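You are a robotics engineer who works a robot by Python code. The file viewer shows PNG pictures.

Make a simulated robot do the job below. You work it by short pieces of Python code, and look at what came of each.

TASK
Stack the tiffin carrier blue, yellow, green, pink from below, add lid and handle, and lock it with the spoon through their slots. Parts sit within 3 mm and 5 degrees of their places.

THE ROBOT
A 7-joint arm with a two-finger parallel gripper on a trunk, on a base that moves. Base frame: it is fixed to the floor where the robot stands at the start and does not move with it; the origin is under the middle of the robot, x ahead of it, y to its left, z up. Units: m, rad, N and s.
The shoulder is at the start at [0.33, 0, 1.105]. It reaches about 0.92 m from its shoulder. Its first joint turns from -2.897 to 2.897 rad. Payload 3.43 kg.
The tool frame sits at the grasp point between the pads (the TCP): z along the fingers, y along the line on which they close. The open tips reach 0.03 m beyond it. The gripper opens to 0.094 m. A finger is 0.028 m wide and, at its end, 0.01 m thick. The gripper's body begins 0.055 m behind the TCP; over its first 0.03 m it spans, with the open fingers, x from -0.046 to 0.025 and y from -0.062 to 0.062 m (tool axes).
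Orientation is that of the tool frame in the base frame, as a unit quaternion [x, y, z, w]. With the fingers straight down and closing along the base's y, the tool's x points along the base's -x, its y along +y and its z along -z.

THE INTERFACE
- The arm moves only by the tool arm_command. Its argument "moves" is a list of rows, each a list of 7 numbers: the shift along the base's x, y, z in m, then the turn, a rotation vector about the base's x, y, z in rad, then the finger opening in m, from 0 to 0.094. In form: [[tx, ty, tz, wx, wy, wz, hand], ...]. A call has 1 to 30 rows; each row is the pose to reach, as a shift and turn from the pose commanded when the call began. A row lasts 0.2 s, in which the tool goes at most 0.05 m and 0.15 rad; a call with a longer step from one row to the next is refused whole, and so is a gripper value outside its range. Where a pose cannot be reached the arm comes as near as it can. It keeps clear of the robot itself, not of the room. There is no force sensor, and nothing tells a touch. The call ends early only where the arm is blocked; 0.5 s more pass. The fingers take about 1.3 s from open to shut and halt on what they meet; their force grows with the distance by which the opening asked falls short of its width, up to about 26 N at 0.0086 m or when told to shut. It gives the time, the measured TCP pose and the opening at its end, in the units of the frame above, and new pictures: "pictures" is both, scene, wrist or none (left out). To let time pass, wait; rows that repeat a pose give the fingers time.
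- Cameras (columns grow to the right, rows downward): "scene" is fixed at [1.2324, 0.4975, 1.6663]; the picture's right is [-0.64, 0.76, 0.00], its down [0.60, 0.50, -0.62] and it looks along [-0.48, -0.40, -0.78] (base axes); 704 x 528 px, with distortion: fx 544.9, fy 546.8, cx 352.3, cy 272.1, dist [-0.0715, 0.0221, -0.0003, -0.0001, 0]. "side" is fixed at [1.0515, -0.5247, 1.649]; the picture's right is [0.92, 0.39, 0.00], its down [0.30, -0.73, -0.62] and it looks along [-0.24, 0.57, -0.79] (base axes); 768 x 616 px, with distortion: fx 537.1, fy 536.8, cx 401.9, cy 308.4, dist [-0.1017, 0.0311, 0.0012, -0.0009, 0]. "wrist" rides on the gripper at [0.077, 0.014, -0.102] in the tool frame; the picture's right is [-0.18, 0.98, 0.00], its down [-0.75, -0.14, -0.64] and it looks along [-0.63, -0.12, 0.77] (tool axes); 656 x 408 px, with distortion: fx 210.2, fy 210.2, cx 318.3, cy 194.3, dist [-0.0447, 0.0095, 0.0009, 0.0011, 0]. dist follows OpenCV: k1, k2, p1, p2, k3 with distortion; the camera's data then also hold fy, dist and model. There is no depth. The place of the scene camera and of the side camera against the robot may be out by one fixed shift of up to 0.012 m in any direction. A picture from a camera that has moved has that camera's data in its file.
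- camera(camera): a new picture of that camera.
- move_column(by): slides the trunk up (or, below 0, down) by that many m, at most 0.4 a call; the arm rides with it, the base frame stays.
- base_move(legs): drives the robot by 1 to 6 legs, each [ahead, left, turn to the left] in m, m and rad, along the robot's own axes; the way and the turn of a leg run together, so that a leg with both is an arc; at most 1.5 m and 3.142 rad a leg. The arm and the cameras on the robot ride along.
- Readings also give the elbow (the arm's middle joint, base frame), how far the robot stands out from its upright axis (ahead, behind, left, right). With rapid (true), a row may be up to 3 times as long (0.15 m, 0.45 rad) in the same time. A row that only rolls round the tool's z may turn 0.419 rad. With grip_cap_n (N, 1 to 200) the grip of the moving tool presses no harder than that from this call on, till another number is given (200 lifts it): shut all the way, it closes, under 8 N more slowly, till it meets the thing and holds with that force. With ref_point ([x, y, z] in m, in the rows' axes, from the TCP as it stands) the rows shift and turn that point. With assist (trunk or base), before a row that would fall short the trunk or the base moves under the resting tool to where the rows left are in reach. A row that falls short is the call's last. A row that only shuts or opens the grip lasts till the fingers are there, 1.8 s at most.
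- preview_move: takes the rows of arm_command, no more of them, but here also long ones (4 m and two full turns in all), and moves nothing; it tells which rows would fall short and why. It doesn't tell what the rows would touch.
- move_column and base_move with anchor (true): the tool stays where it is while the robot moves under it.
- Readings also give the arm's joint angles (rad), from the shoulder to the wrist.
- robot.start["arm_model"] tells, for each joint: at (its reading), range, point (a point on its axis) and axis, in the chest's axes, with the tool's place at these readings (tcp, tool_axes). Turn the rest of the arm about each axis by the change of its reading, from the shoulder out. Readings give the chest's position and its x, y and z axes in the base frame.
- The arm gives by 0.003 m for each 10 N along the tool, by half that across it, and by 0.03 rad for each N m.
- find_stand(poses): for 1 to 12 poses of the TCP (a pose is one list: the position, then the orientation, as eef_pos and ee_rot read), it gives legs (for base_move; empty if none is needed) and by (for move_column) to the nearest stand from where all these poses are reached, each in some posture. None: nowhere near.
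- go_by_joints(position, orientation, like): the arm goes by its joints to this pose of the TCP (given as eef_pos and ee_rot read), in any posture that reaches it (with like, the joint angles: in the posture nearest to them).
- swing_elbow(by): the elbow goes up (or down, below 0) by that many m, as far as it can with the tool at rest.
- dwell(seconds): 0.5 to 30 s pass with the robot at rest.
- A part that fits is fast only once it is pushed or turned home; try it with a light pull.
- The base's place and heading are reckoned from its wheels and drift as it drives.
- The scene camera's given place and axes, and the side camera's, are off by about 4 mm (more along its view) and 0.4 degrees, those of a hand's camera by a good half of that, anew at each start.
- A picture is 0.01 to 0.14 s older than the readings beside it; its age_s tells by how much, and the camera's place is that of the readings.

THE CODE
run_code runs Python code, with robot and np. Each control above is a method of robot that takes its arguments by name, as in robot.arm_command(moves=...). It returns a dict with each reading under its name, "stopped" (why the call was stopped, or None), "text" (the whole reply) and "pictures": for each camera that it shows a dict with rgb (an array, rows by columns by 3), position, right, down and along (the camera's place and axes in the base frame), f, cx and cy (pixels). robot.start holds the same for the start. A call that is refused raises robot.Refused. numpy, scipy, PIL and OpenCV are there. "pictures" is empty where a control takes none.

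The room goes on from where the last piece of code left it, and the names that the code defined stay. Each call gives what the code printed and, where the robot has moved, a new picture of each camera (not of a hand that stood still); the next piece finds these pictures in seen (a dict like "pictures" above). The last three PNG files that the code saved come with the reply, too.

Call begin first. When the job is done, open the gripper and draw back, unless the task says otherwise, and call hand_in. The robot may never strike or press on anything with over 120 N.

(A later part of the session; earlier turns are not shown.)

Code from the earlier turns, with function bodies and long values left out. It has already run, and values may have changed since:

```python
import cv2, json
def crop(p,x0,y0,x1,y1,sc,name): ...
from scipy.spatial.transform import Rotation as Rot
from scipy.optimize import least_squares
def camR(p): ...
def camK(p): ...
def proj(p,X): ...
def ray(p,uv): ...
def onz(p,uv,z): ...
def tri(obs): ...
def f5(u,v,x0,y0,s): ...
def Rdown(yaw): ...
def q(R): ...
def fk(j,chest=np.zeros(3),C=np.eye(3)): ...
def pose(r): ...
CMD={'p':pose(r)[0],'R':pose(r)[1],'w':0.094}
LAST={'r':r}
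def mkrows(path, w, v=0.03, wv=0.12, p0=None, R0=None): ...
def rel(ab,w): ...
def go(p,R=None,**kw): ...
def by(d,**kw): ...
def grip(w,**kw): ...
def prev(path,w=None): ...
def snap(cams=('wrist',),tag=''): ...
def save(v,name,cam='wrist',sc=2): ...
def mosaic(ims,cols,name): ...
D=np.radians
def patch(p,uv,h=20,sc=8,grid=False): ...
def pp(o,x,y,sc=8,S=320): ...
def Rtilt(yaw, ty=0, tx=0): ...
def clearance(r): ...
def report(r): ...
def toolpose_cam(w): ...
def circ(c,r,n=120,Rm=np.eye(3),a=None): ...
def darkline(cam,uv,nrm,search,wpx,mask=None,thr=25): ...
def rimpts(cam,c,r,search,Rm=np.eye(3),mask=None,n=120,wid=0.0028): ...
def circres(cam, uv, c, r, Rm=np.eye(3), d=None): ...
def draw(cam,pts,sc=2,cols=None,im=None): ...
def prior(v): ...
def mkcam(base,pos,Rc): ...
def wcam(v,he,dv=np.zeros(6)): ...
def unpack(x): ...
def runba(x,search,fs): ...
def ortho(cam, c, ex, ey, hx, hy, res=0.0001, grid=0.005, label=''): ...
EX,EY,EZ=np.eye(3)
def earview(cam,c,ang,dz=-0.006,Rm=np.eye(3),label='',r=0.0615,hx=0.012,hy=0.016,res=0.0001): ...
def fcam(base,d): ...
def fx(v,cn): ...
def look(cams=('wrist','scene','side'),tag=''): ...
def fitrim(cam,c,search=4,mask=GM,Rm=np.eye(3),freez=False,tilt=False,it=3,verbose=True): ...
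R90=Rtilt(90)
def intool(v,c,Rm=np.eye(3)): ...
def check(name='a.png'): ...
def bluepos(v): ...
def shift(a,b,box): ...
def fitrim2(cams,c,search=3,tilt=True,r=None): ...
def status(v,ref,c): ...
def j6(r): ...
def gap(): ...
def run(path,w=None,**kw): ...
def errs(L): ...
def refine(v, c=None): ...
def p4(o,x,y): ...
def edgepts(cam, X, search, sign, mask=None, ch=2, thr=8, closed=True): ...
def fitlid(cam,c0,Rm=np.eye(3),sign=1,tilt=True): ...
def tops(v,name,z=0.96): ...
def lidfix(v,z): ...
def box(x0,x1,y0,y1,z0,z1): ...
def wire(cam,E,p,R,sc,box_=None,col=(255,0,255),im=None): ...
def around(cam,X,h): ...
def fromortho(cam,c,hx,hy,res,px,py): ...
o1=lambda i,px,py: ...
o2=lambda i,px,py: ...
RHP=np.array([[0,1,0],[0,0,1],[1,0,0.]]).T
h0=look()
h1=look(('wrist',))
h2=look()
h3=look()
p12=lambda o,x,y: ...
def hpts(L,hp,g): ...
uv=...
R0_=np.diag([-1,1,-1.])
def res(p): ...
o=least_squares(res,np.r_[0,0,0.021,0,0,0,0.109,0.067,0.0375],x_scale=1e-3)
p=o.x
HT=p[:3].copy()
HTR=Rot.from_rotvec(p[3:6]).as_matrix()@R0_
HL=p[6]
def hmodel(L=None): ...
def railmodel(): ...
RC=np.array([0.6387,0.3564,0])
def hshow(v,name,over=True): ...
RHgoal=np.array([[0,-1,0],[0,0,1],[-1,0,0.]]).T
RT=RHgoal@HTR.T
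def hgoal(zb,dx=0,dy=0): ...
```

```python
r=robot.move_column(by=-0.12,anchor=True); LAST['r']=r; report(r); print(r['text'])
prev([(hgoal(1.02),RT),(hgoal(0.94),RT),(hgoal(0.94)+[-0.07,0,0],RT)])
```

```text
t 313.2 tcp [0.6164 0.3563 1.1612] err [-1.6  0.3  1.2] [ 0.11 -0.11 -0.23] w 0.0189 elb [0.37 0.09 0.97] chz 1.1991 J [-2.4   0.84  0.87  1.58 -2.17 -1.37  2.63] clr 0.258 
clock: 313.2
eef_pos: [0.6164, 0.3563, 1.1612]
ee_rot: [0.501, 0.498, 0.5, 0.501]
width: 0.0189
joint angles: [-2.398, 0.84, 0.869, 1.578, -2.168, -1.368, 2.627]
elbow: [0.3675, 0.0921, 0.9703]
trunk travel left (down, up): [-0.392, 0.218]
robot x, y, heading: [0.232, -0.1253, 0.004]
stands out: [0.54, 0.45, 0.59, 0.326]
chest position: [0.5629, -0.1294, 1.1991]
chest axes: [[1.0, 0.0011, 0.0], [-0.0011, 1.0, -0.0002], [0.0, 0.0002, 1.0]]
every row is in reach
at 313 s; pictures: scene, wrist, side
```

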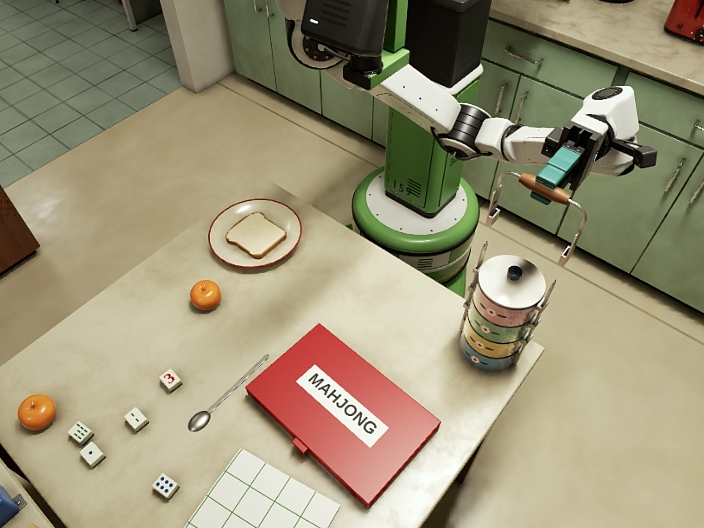

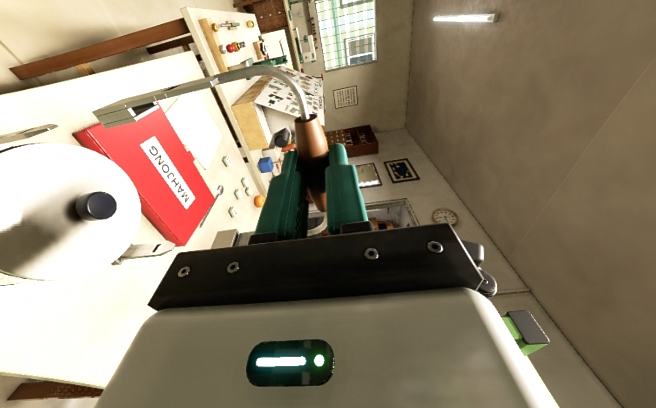

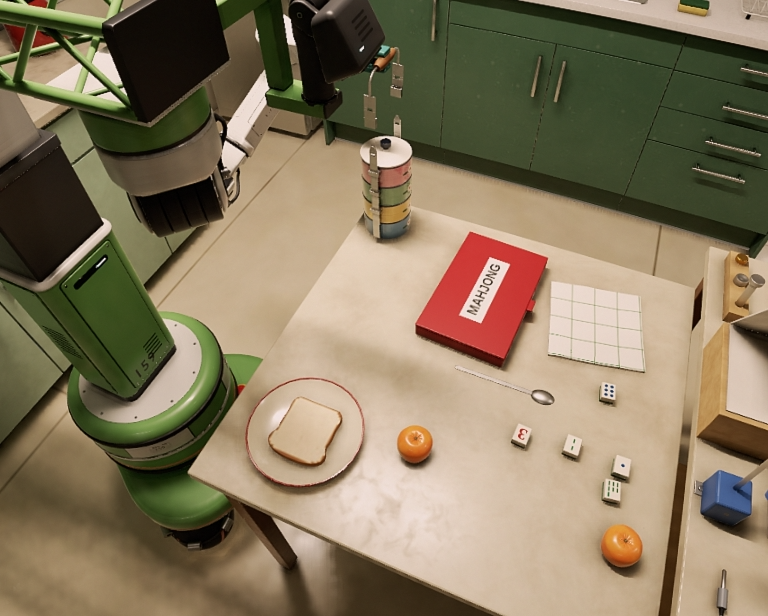

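```python
go(hgoal(1.028),RT,v=0.006)
go(hgoal(1.014),RT,v=0.004); v=look()
hshow(v,'a.png'); hshow(v,'b.png',False)
```

```text
t 314.9 tcp [0.6178 0.356  1.137 ] err [ 0.2 -0.2  0.5] [ 0.11 -0.18 -0.36] w 0.0189 elb [0.38 0.08 0.95] chz 1.199 J [-2.4   0.78  0.87  1.56 -2.15 -1.39  2.67] clr 0.247 
t 316.4 tcp [0.6158 0.3571 1.1224] err [-1.8  0.9 -0.1] [ 0.11 -0.18 -0.36] w 0.0189 elb [0.38 0.07 0.95] chz 1.199 J [-2.4   0.76  0.87  1.55 -2.14 -1.4   2.7 ] clr 0.245 
sleeves [0.6386 0.4189 1.0141] [0.6383 0.2949 1.014 ]
sleeves [0.6386 0.4189 1.0141] [0.6383 0.2949 1.014 ]
at 316 s; pictures: scene, wrist, side, a.png, b.png
```

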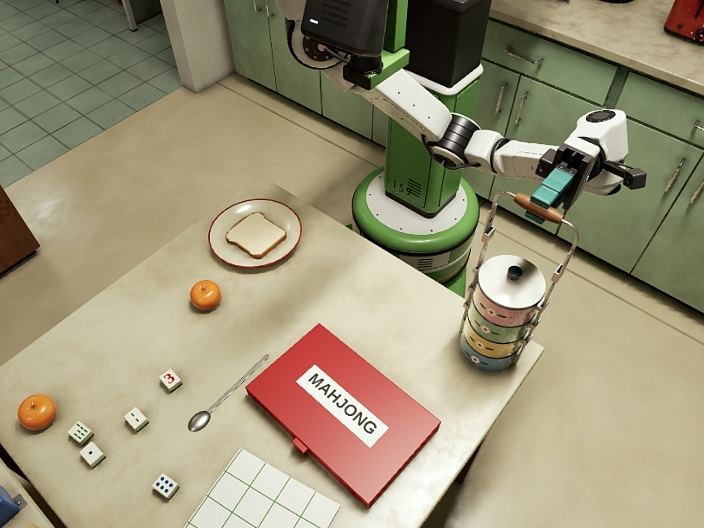

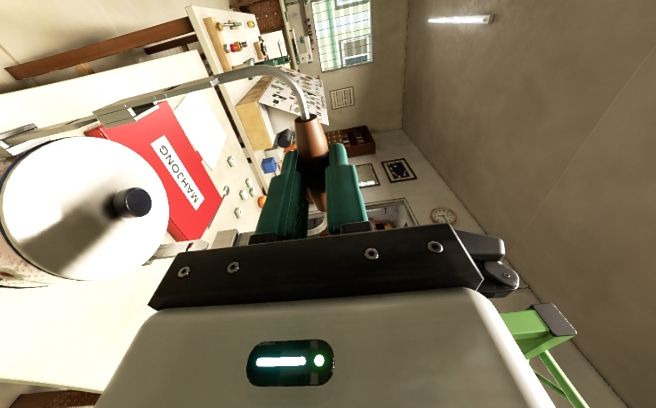

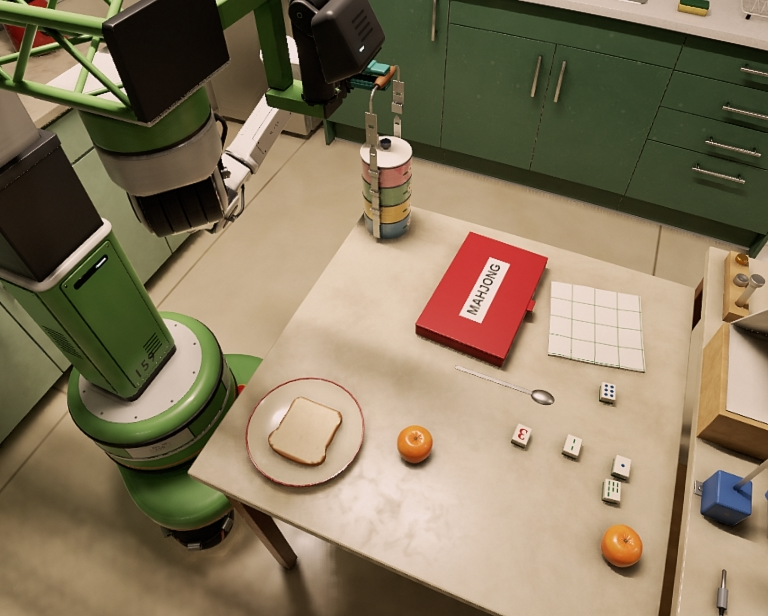

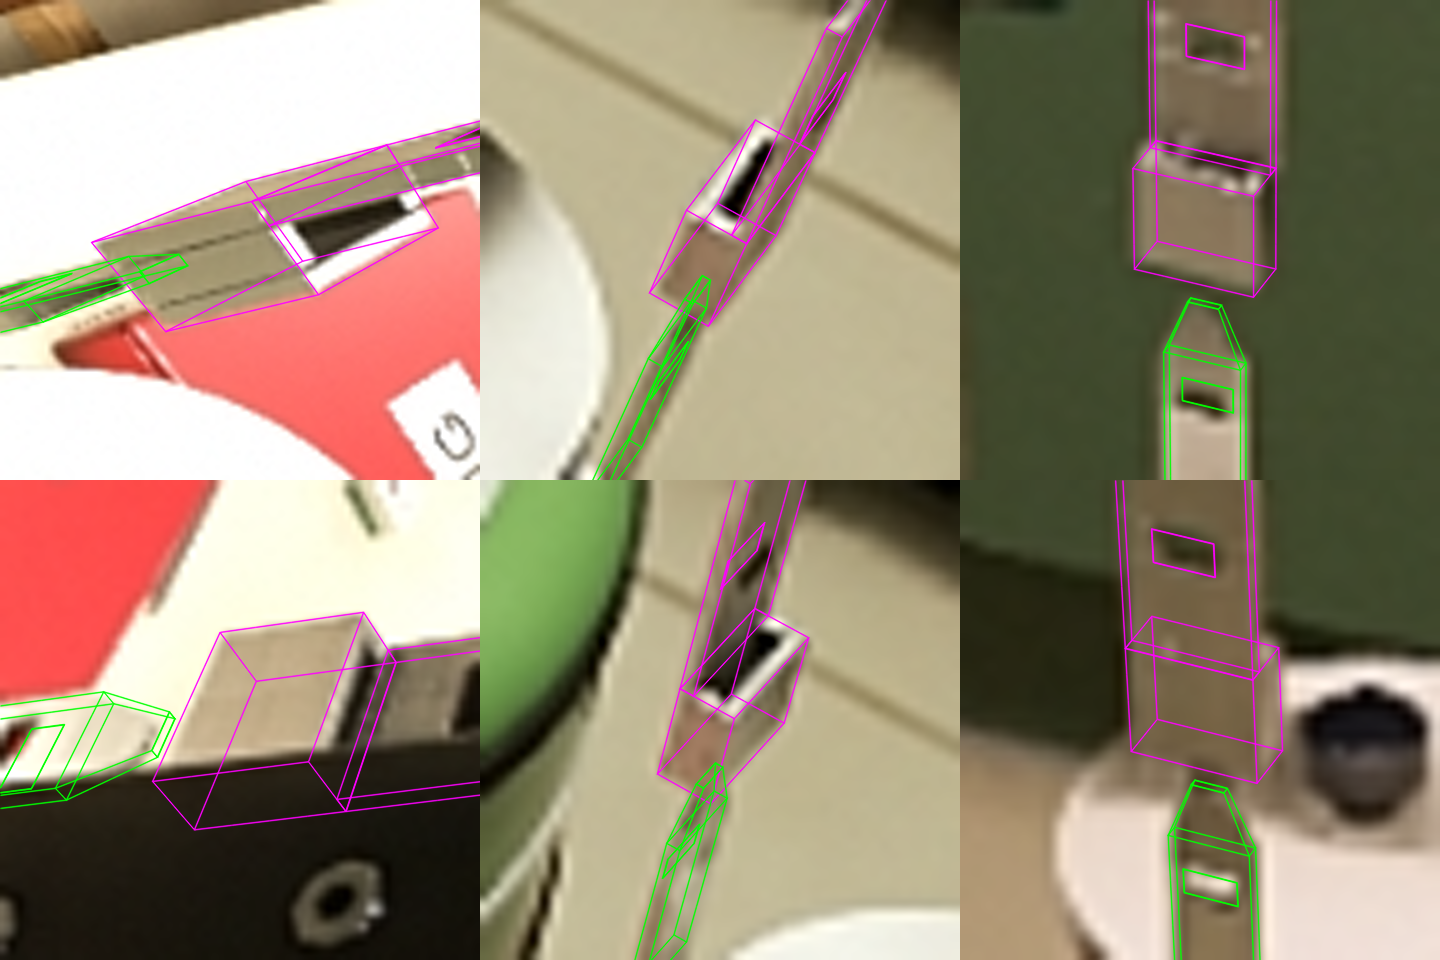

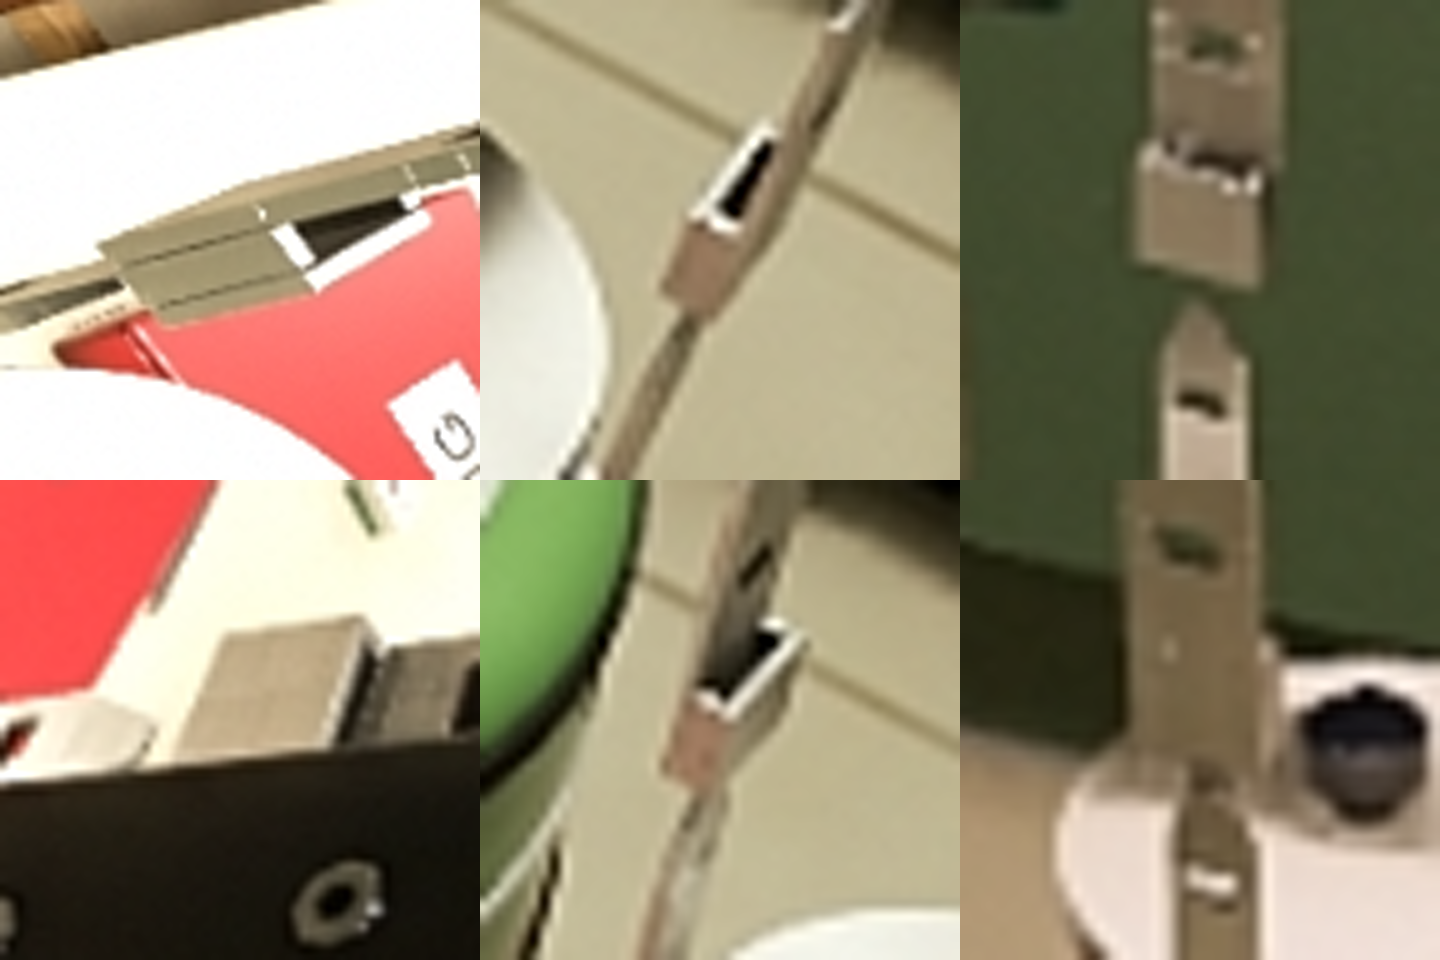

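```python
go(hgoal(1.010,0.0002,-0.0007),RT,v=0.002,quiet=True)
go(hgoal(1.002,0.0002,-0.0007),RT,v=0.002); v=look()
hshow(v,'a.png'); hshow(v,'b.png',False)
```

```text
t 319.4 tcp [0.6181 0.3559 1.1111] err [0.3 0.4 0.6] [ 0.28 -0.12 -0.3 ] w 0.0189 elb [0.38 0.07 0.94] chz 1.1959 J [-2.42  0.74  0.9   1.55 -2.14 -1.4   2.72] clr 0.242 
sleeves [0.64   0.4174 1.0026] [0.6395 0.2934 1.0025]
sleeves [0.64   0.4174 1.0026] [0.6395 0.2934 1.0025]
at 319 s; pictures: scene, wrist, side, a.png, b.png
```

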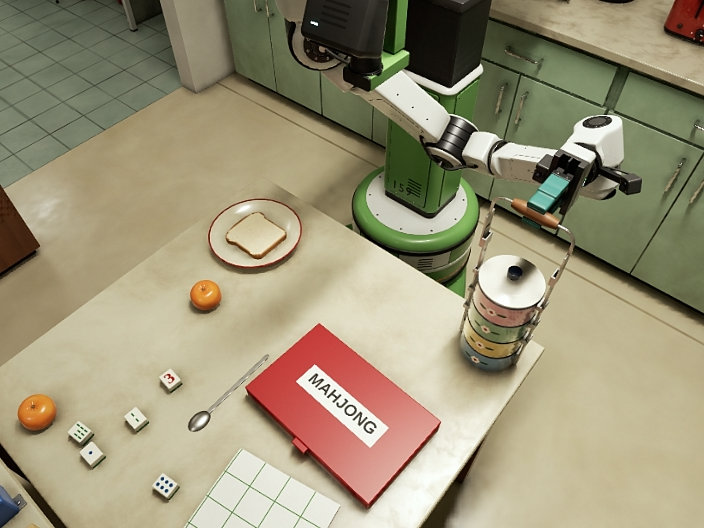

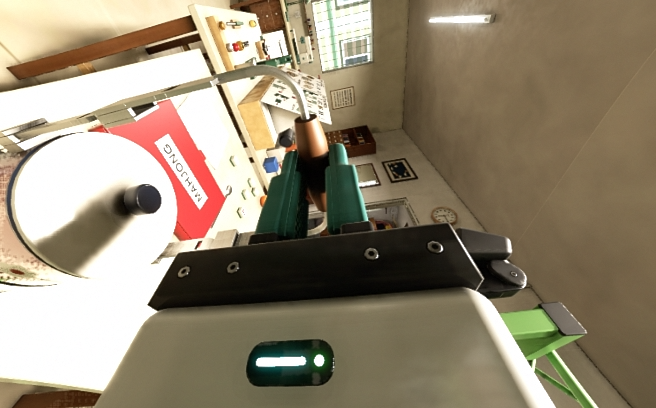

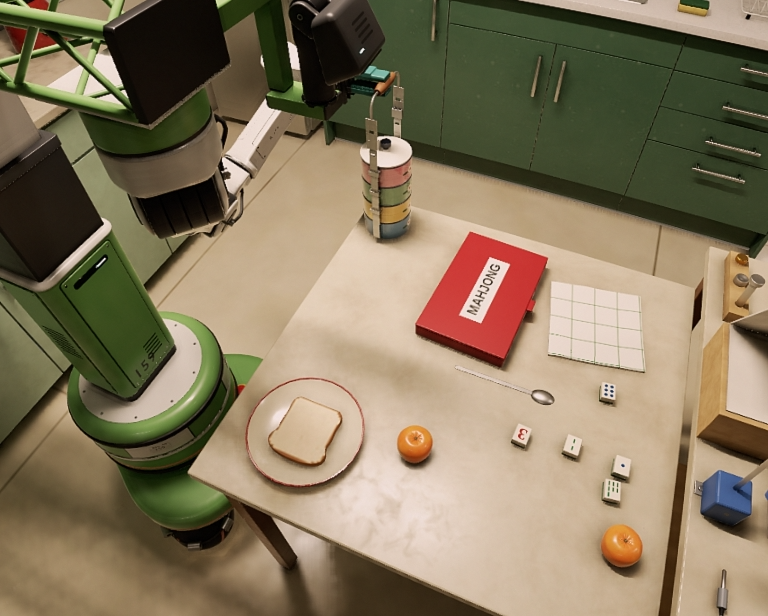

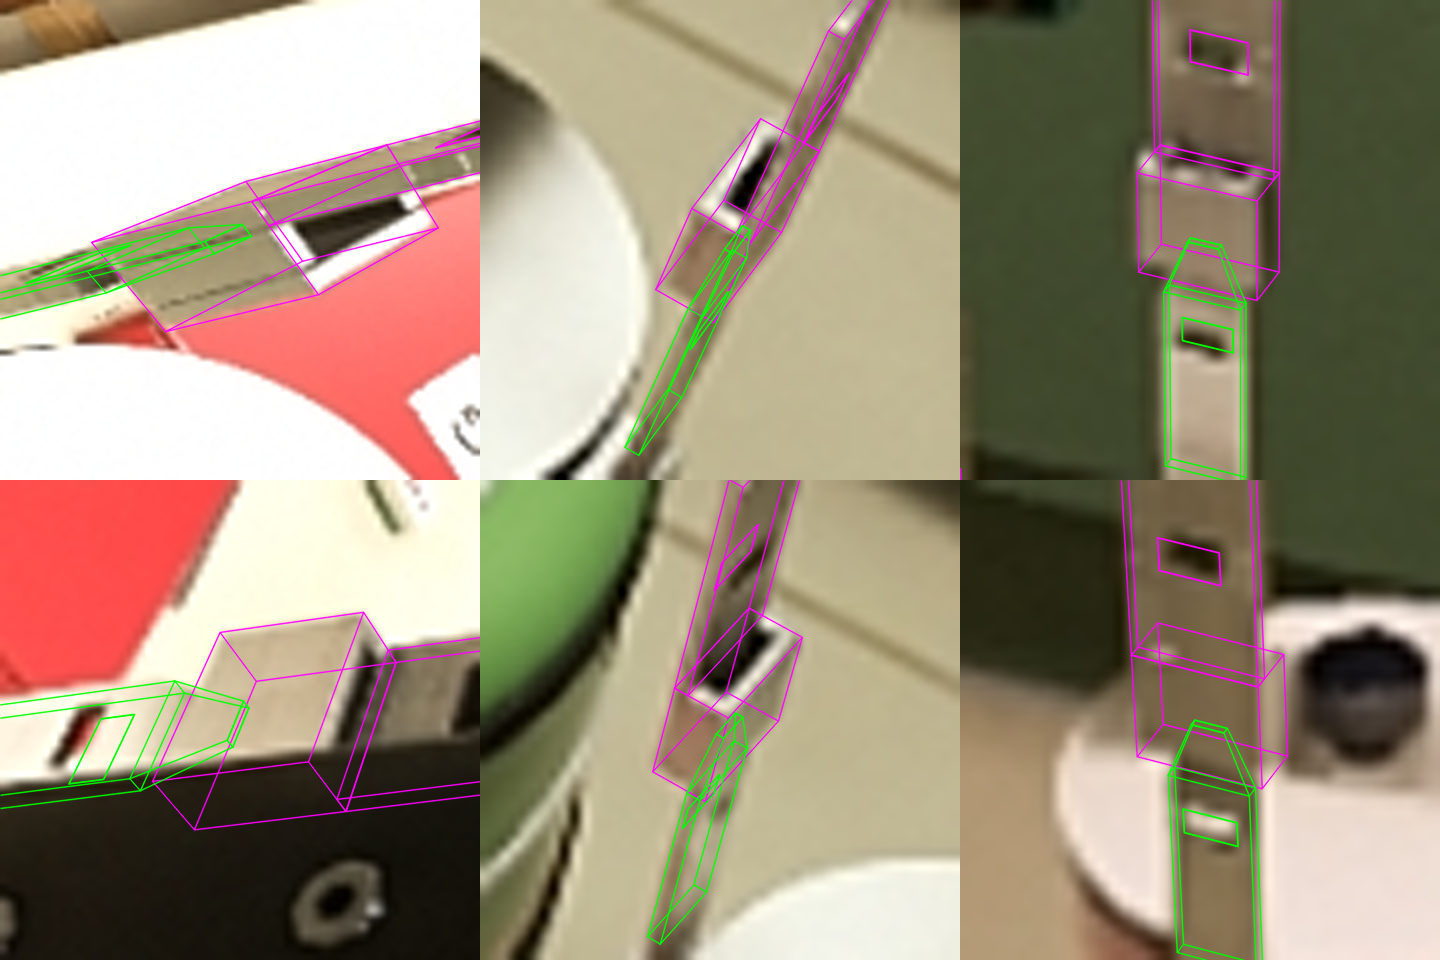

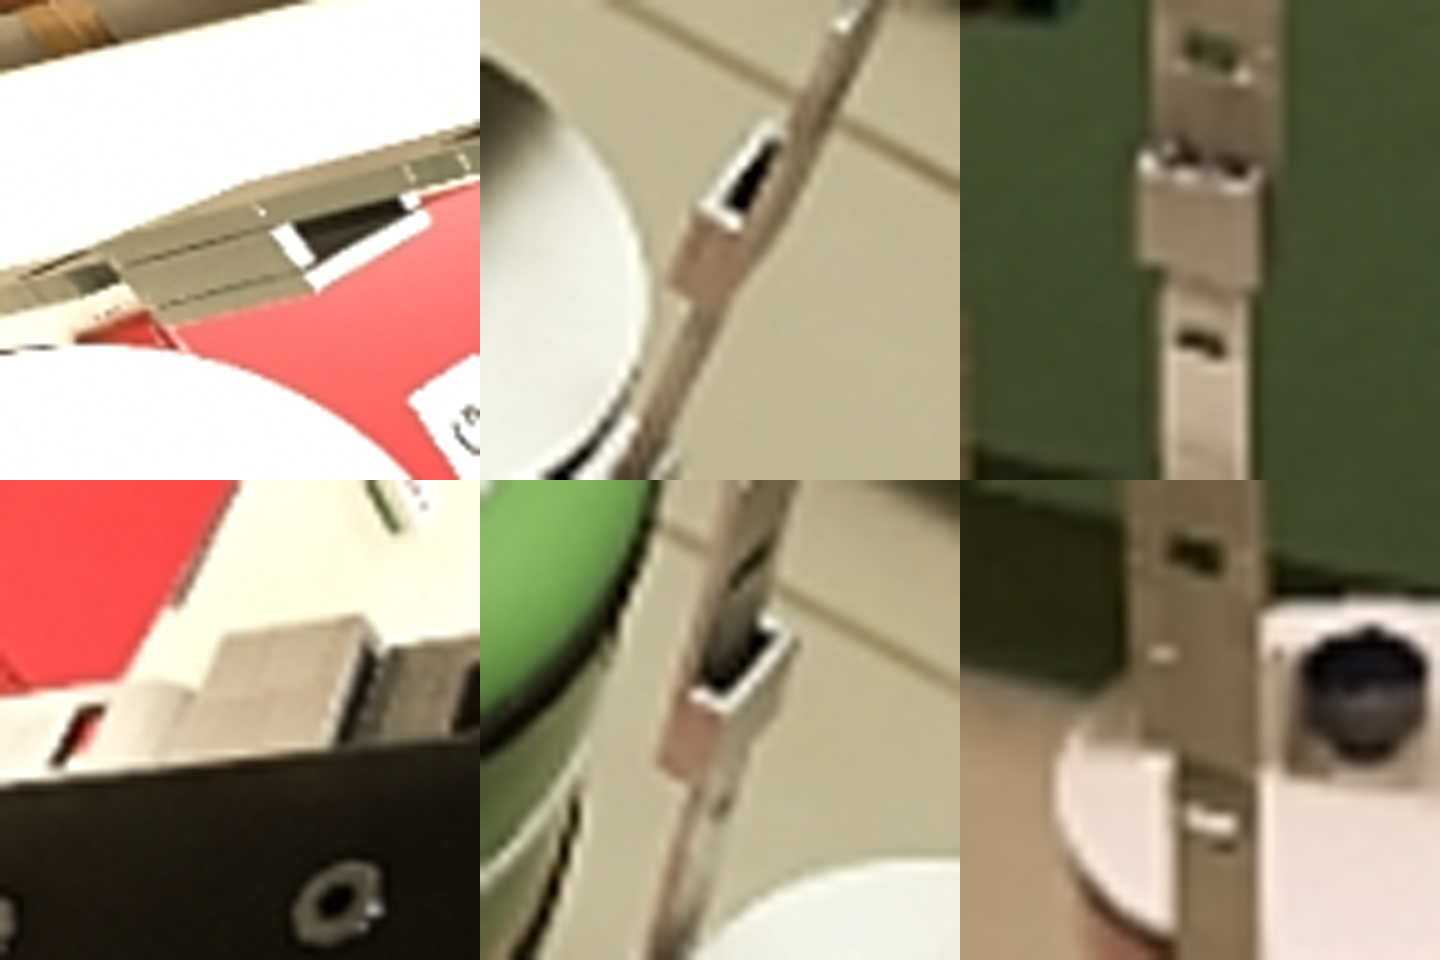

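```python
go(hgoal(0.985,0.0002,-0.0005),RT,v=0.003); v=look(); hshow(v,'a.png',False)
go(hgoal(0.960,0.0002,-0.0005),RT,v=0.004); v=look(); hshow(v,'b.png',False); hshow(v,'c.png')
```

```text
t 321.3 tcp [0.6173 0.3565 1.0944] err [-0.5  0.8  0.9] [ 0.17 -0.24 -0.3 ] w 0.0189 elb [0.38 0.06 0.93] chz 1.1959 J [-2.42  0.72  0.9   1.53 -2.13 -1.42  2.75] clr 0.238 
sleeves [0.6398 0.4183 0.9853] [0.6394 0.2943 0.9852]
t 323.5 tcp [0.6168 0.3558 1.0682] err [-1.   0.1 -0.3] [ 0.17 -0.24 -0.3 ] w 0.0189 elb [0.39 0.06 0.93] chz 1.1975 J [-2.43  0.68  0.92  1.5  -2.11 -1.44  2.81] clr 0.236 
sleeves [0.6393 0.4183 0.96  ] [0.639  0.2943 0.9599]
sleeves [0.6393 0.4183 0.96  ] [0.639  0.2943 0.9599]
at 324 s; pictures: scene, wrist, side, a.png, b.png, c.png
```

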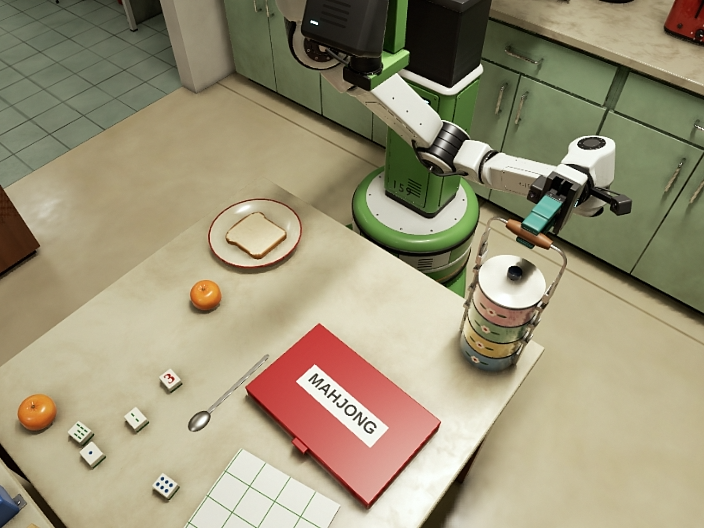

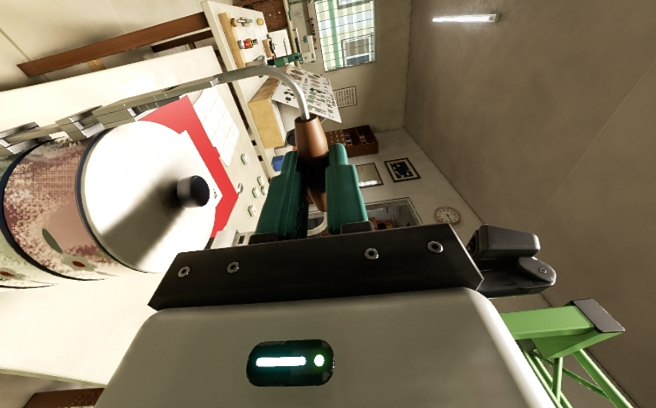

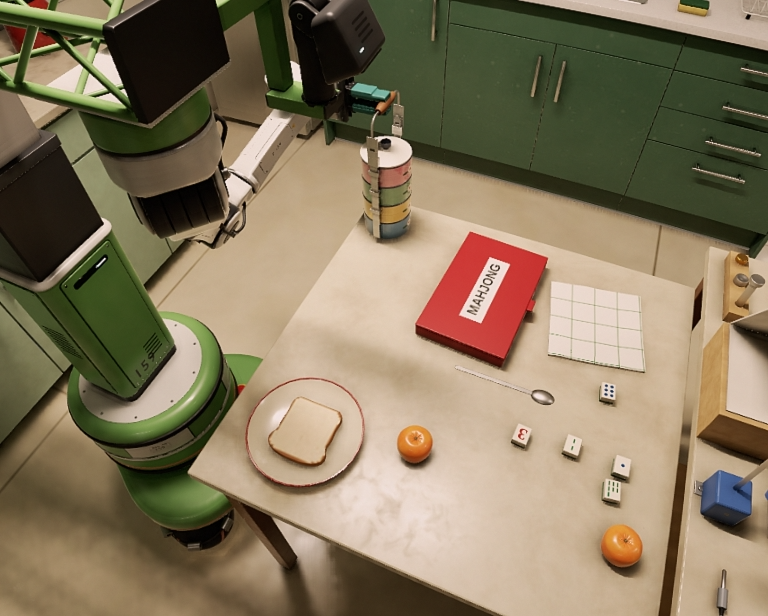

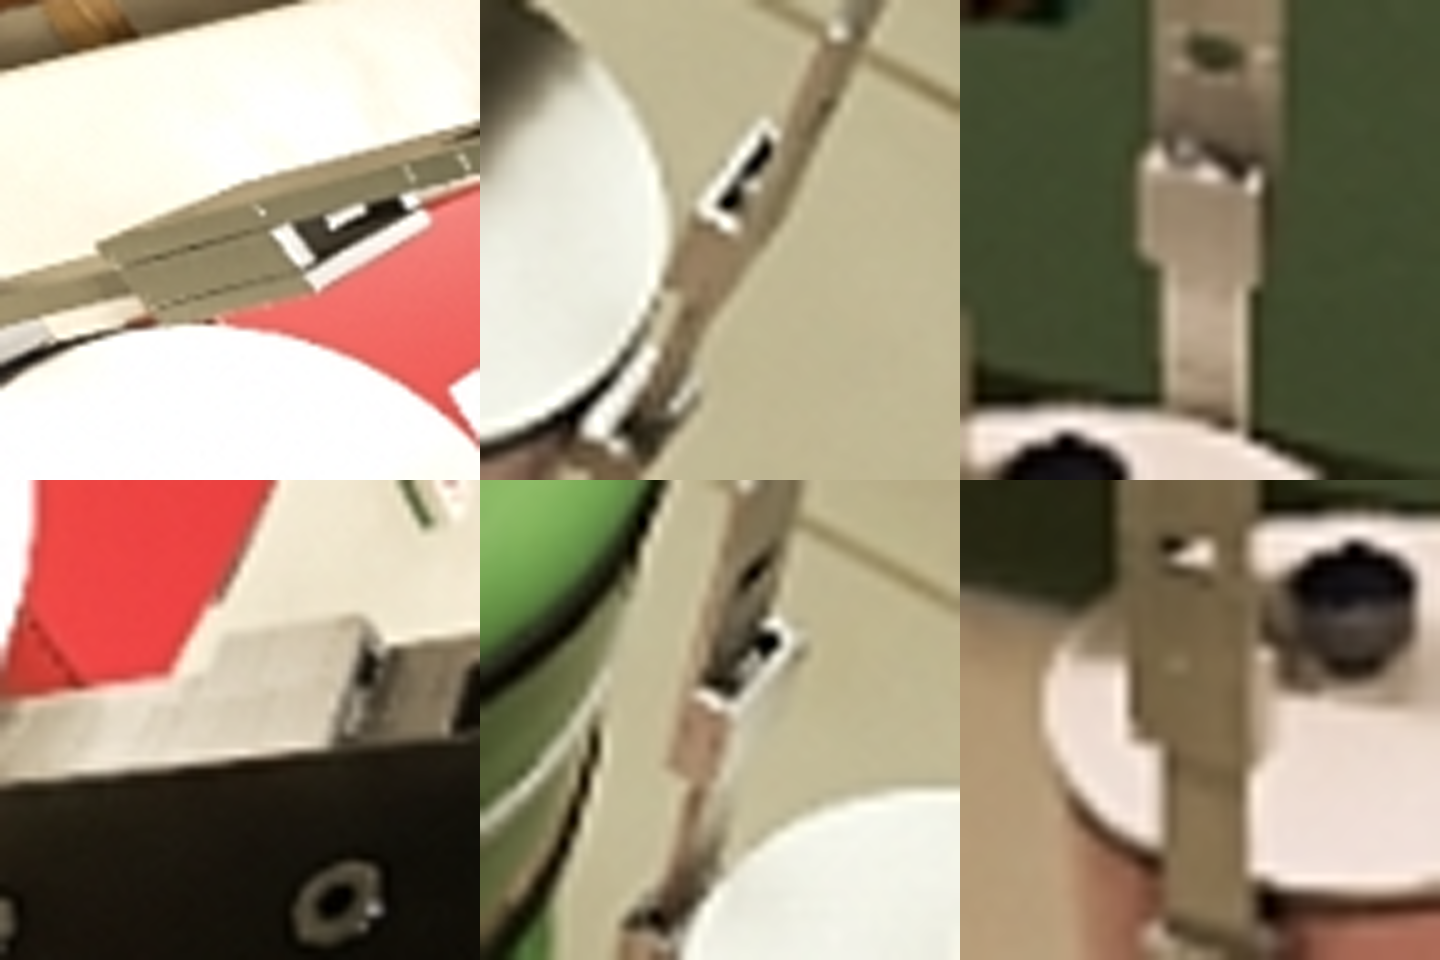

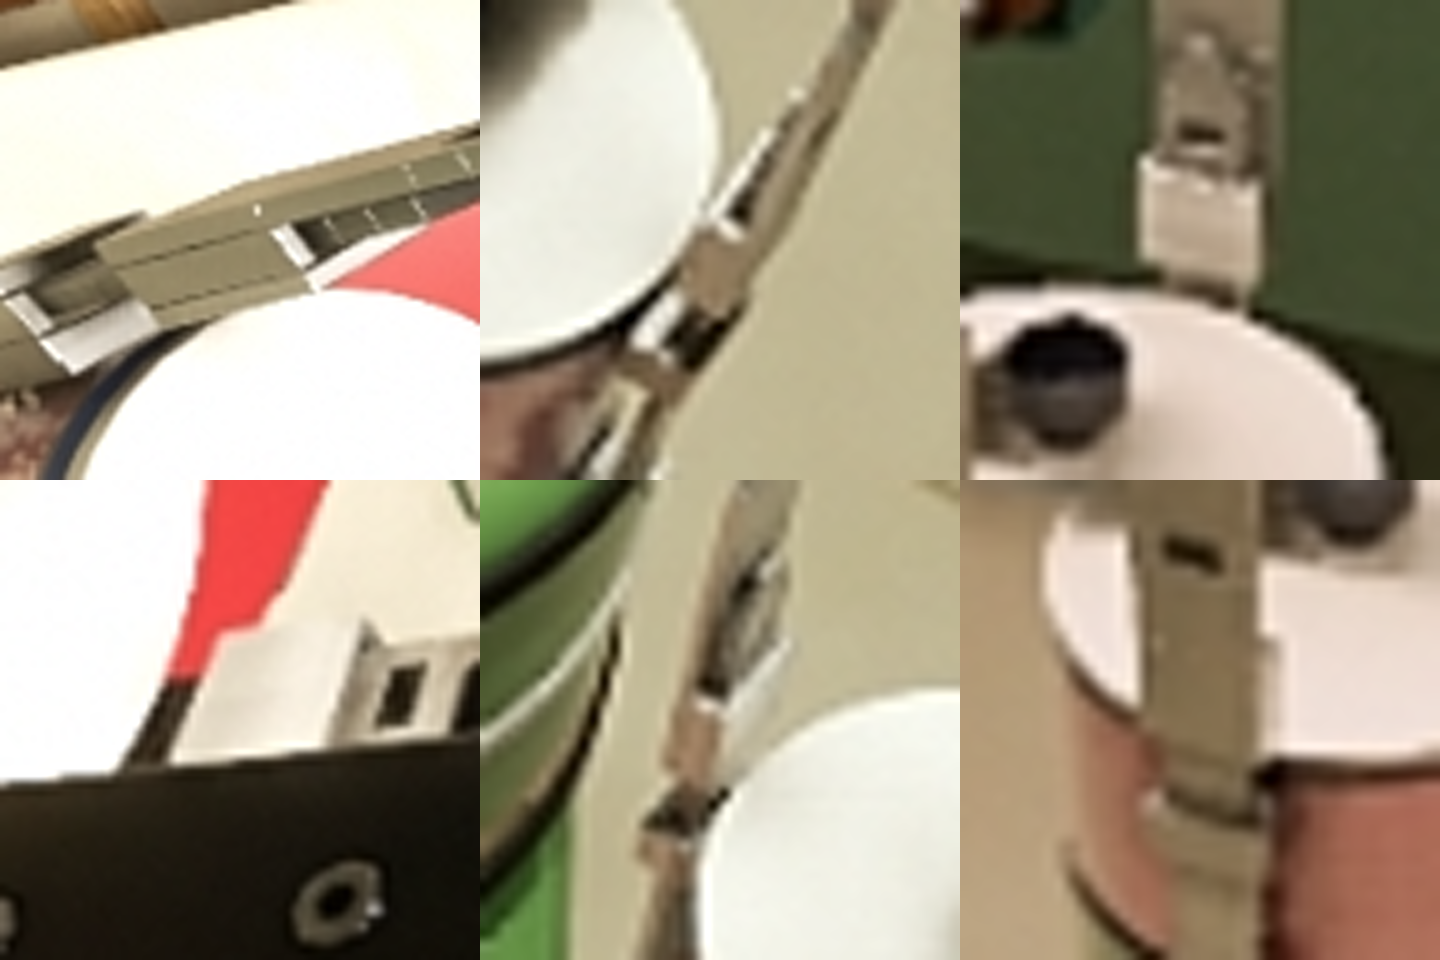

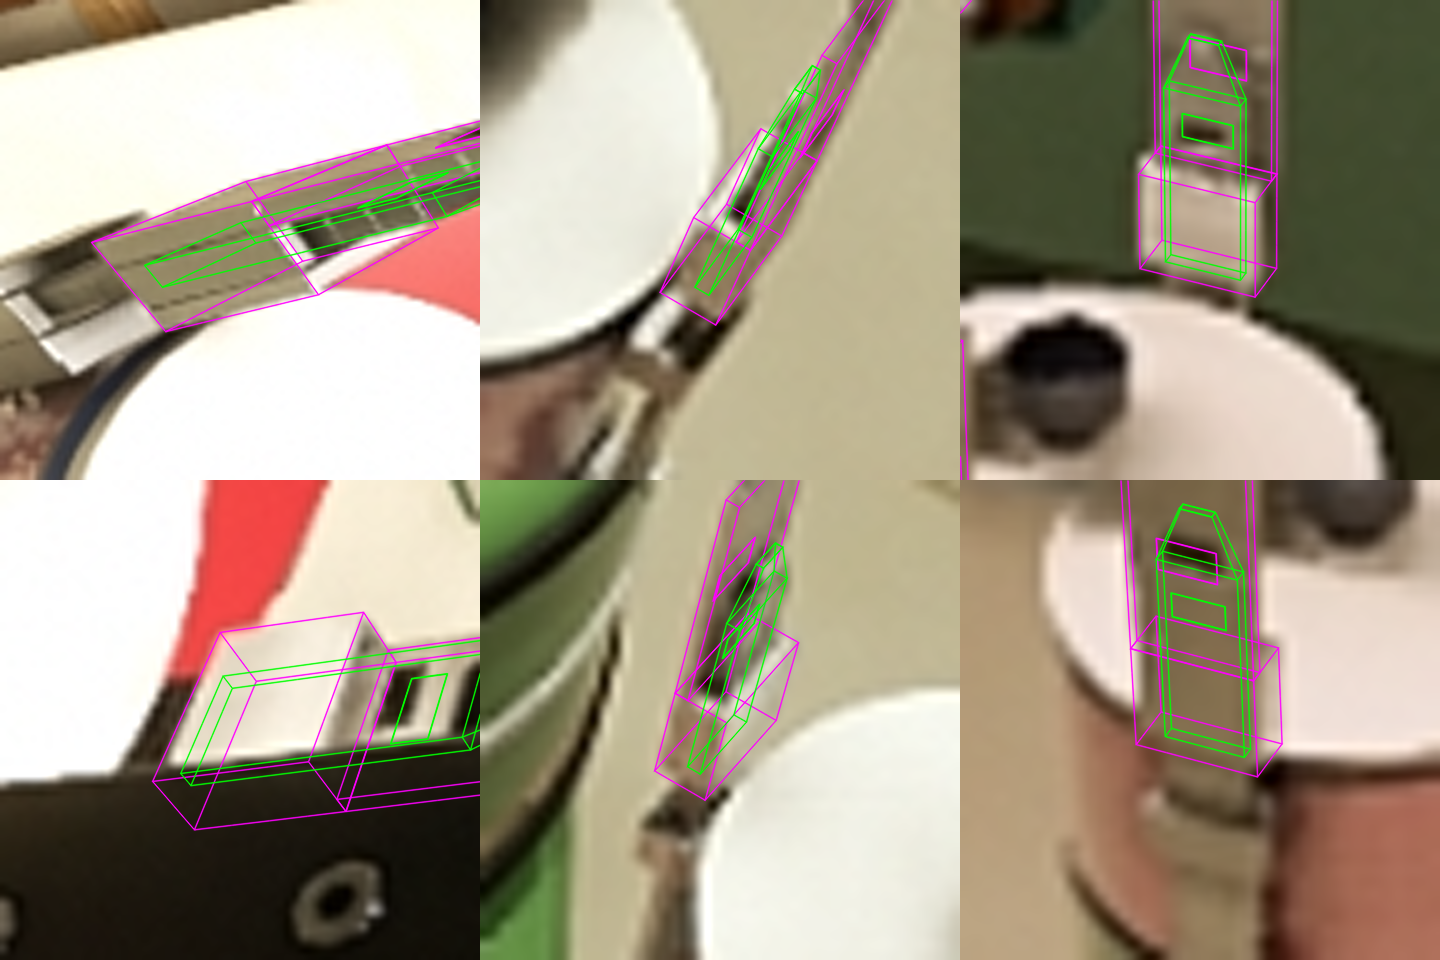

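```python
for zb in (0.952,0.948,0.946,0.944,0.9425):
    go(hgoal(zb,0.0003,-0.0006),RT,v=0.002); v=look()
    if LAST['r']['eef_pos'][2]-CMD['p'][2]>0.002: break
hshow(v,'a.png',False); hshow(v,'b.png')
```

```text
t 325.3 tcp [0.6177 0.3558 1.0611] err [-0.2  0.2  0.6] [ 0.28 -0.24 -0.42] w 0.0189 elb [0.39 0.06 0.92] chz 1.1975 J [-2.44  0.67  0.92  1.5  -2.1  -1.45  2.82] clr 0.235 
t 326.8 tcp [0.6174 0.3547 1.0569] err [-0.5 -0.9  0.4] [ 0.17 -0.13 -0.42] w 0.0189 elb [0.39 0.05 0.92] chz 1.1975 J [-2.44  0.66  0.92  1.49 -2.1  -1.45  2.83] clr 0.234 
t 327.6 tcp [0.6186 0.3565 1.0548] err [0.7 0.9 0.3] [ 0.17 -0.24 -0.3 ] w 0.0189 elb [0.4  0.05 0.92] chz 1.1975 J [-2.43  0.66  0.92  1.48 -2.1  -1.45  2.83] clr 0.235 
t 328.3 tcp [0.6168 0.3555 1.0528] err [-1.1 -0.1  0.3] [-0.06 -0.47 -0.31] w 0.0189 elb [0.39 0.05 0.92] chz 1.1976 J [-2.44  0.65  0.92  1.48 -2.1  -1.46  2.84] clr 0.235 
t 328.7 tcp [0.6163 0.3555 1.0526] err [-1.6 -0.1  1.6] [ 0.05 -0.7  -0.19] w 0.0189 elb [0.4  0.05 0.92] chz 1.1976 J [-2.43  0.65  0.92  1.48 -2.1  -1.46  2.84] clr 0.235 
sleeves [0.6396 0.4173 0.9443] [0.6392 0.2933 0.9442]
sleeves [0.6396 0.4173 0.9443] [0.6392 0.2933 0.9442]
at 329 s; pictures: scene, wrist, side, a.png, b.png
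```

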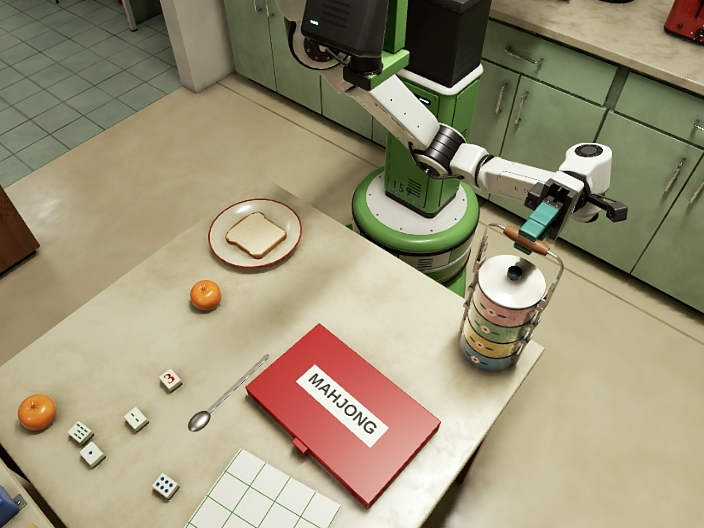

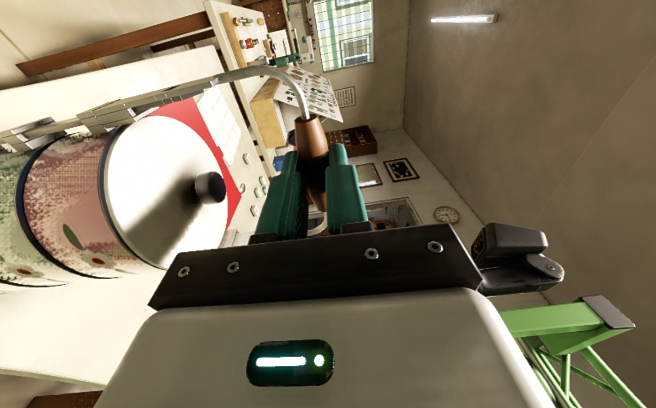

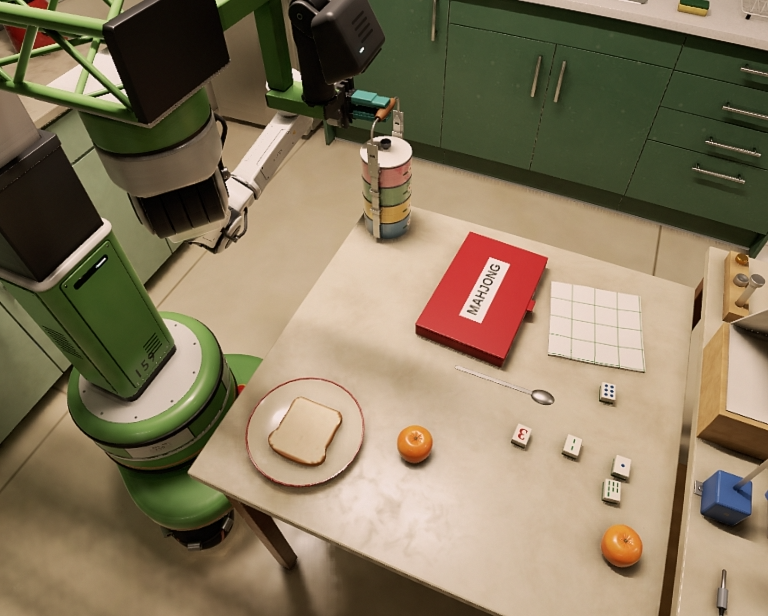

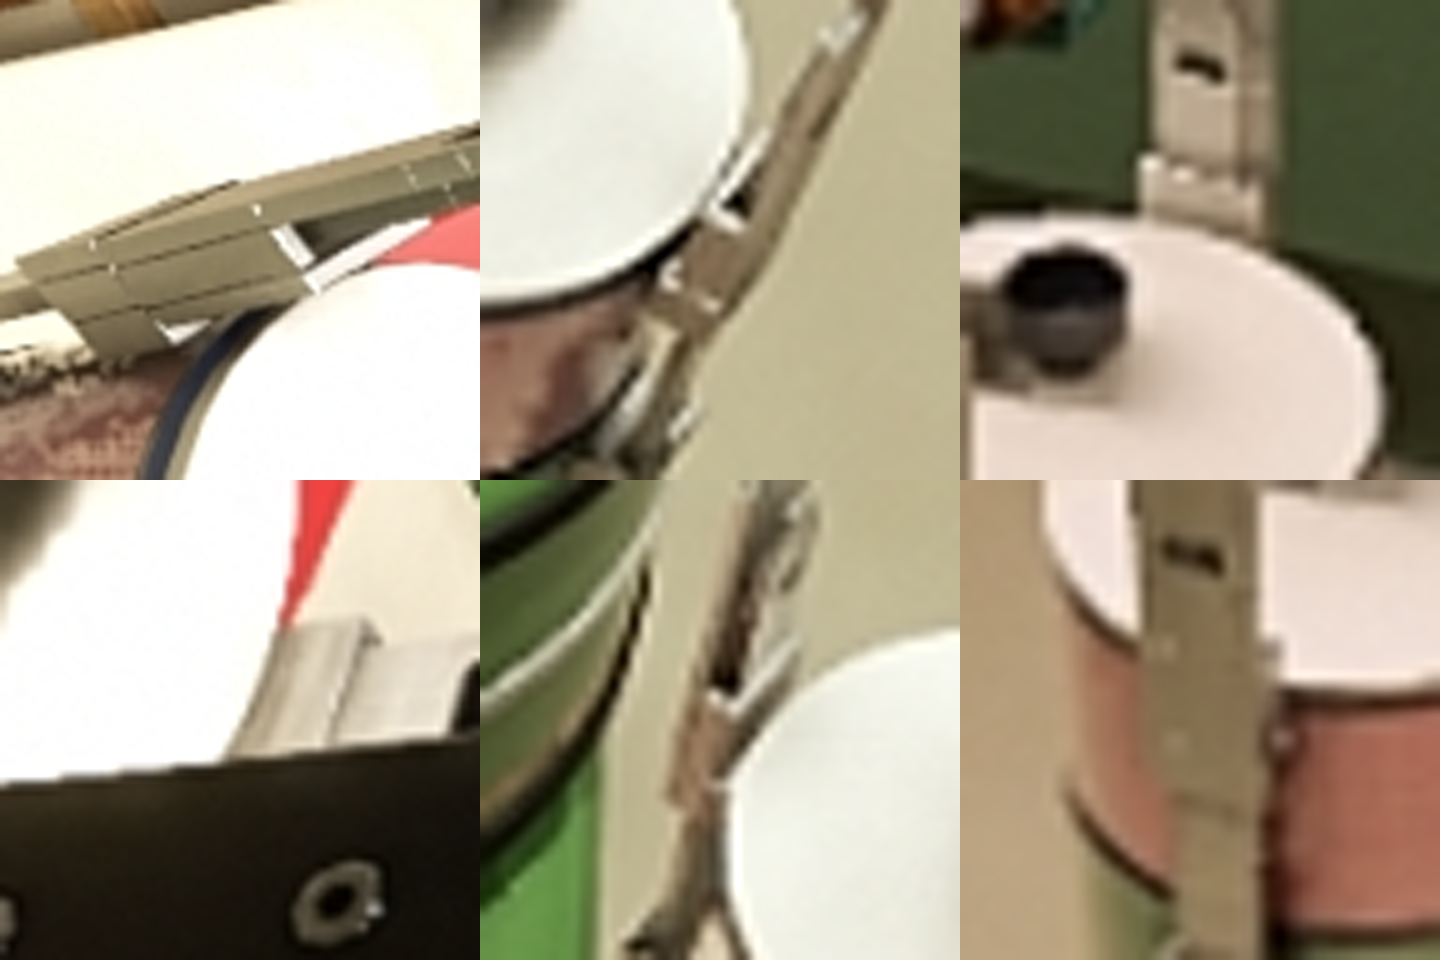

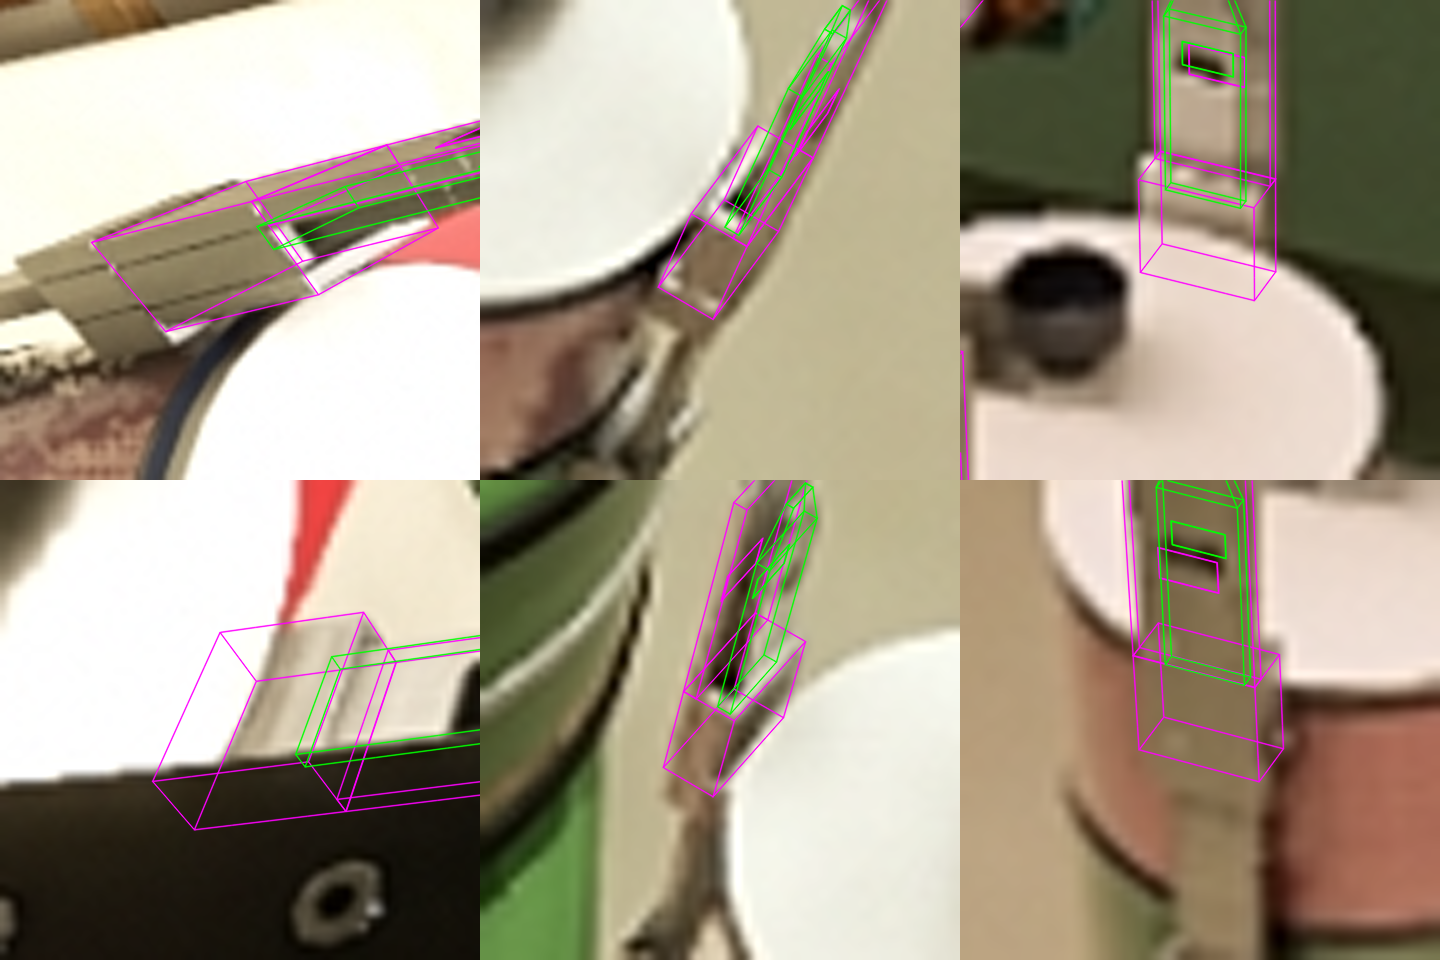

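```python
go(hgoal(0.9450,-0.0006,-0.0005),RT,v=0.002); v=look(); lidfix(v,0.9558)
ims=[]
for cam,nm in ((v['sidec'],'side'),):
    ims.append(ortho(cam,[0.6387,0.3564+0.062-0.00125,0.985],EX,EZ,0.02,0.035,label='B rail face'))
    ims.append(ortho(cam,[0.6387,0.3564+0.0645,0.985],EX,EZ,0.02,0.035,label='B plate face'))
    ims.append(ortho(cam,[0.6387,0.3564-0.067,0.985],EX,EZ,0.02,0.035,label='A plate outer'))
    ims.append(ortho(cam,[0.6387,0.3564-0.06325,0.92],EX,EZ,0.02,0.035,label='A rail low'))
mosaic(ims,4,'a.png')
crop(v['wrist'],60,70,230,150,10,'b.png')
```

```text
t 329.2 tcp [0.6166 0.3557 1.0527] err [-0.4  0.  -0.8] [ 0.05 -0.35 -0.31] w 0.0189 elb [0.39 0.05 0.92] chz 1.1974 J [-2.43  0.66  0.92  1.48 -2.1  -1.46  2.84] clr 0.235 
  lid by fixed cams [0.6392 0.356  0.9561] [0.3656 0.6027] [108, 112] 0.12624286804767726
at 329 s; pictures: scene, wrist, side, a.png, b.png
```

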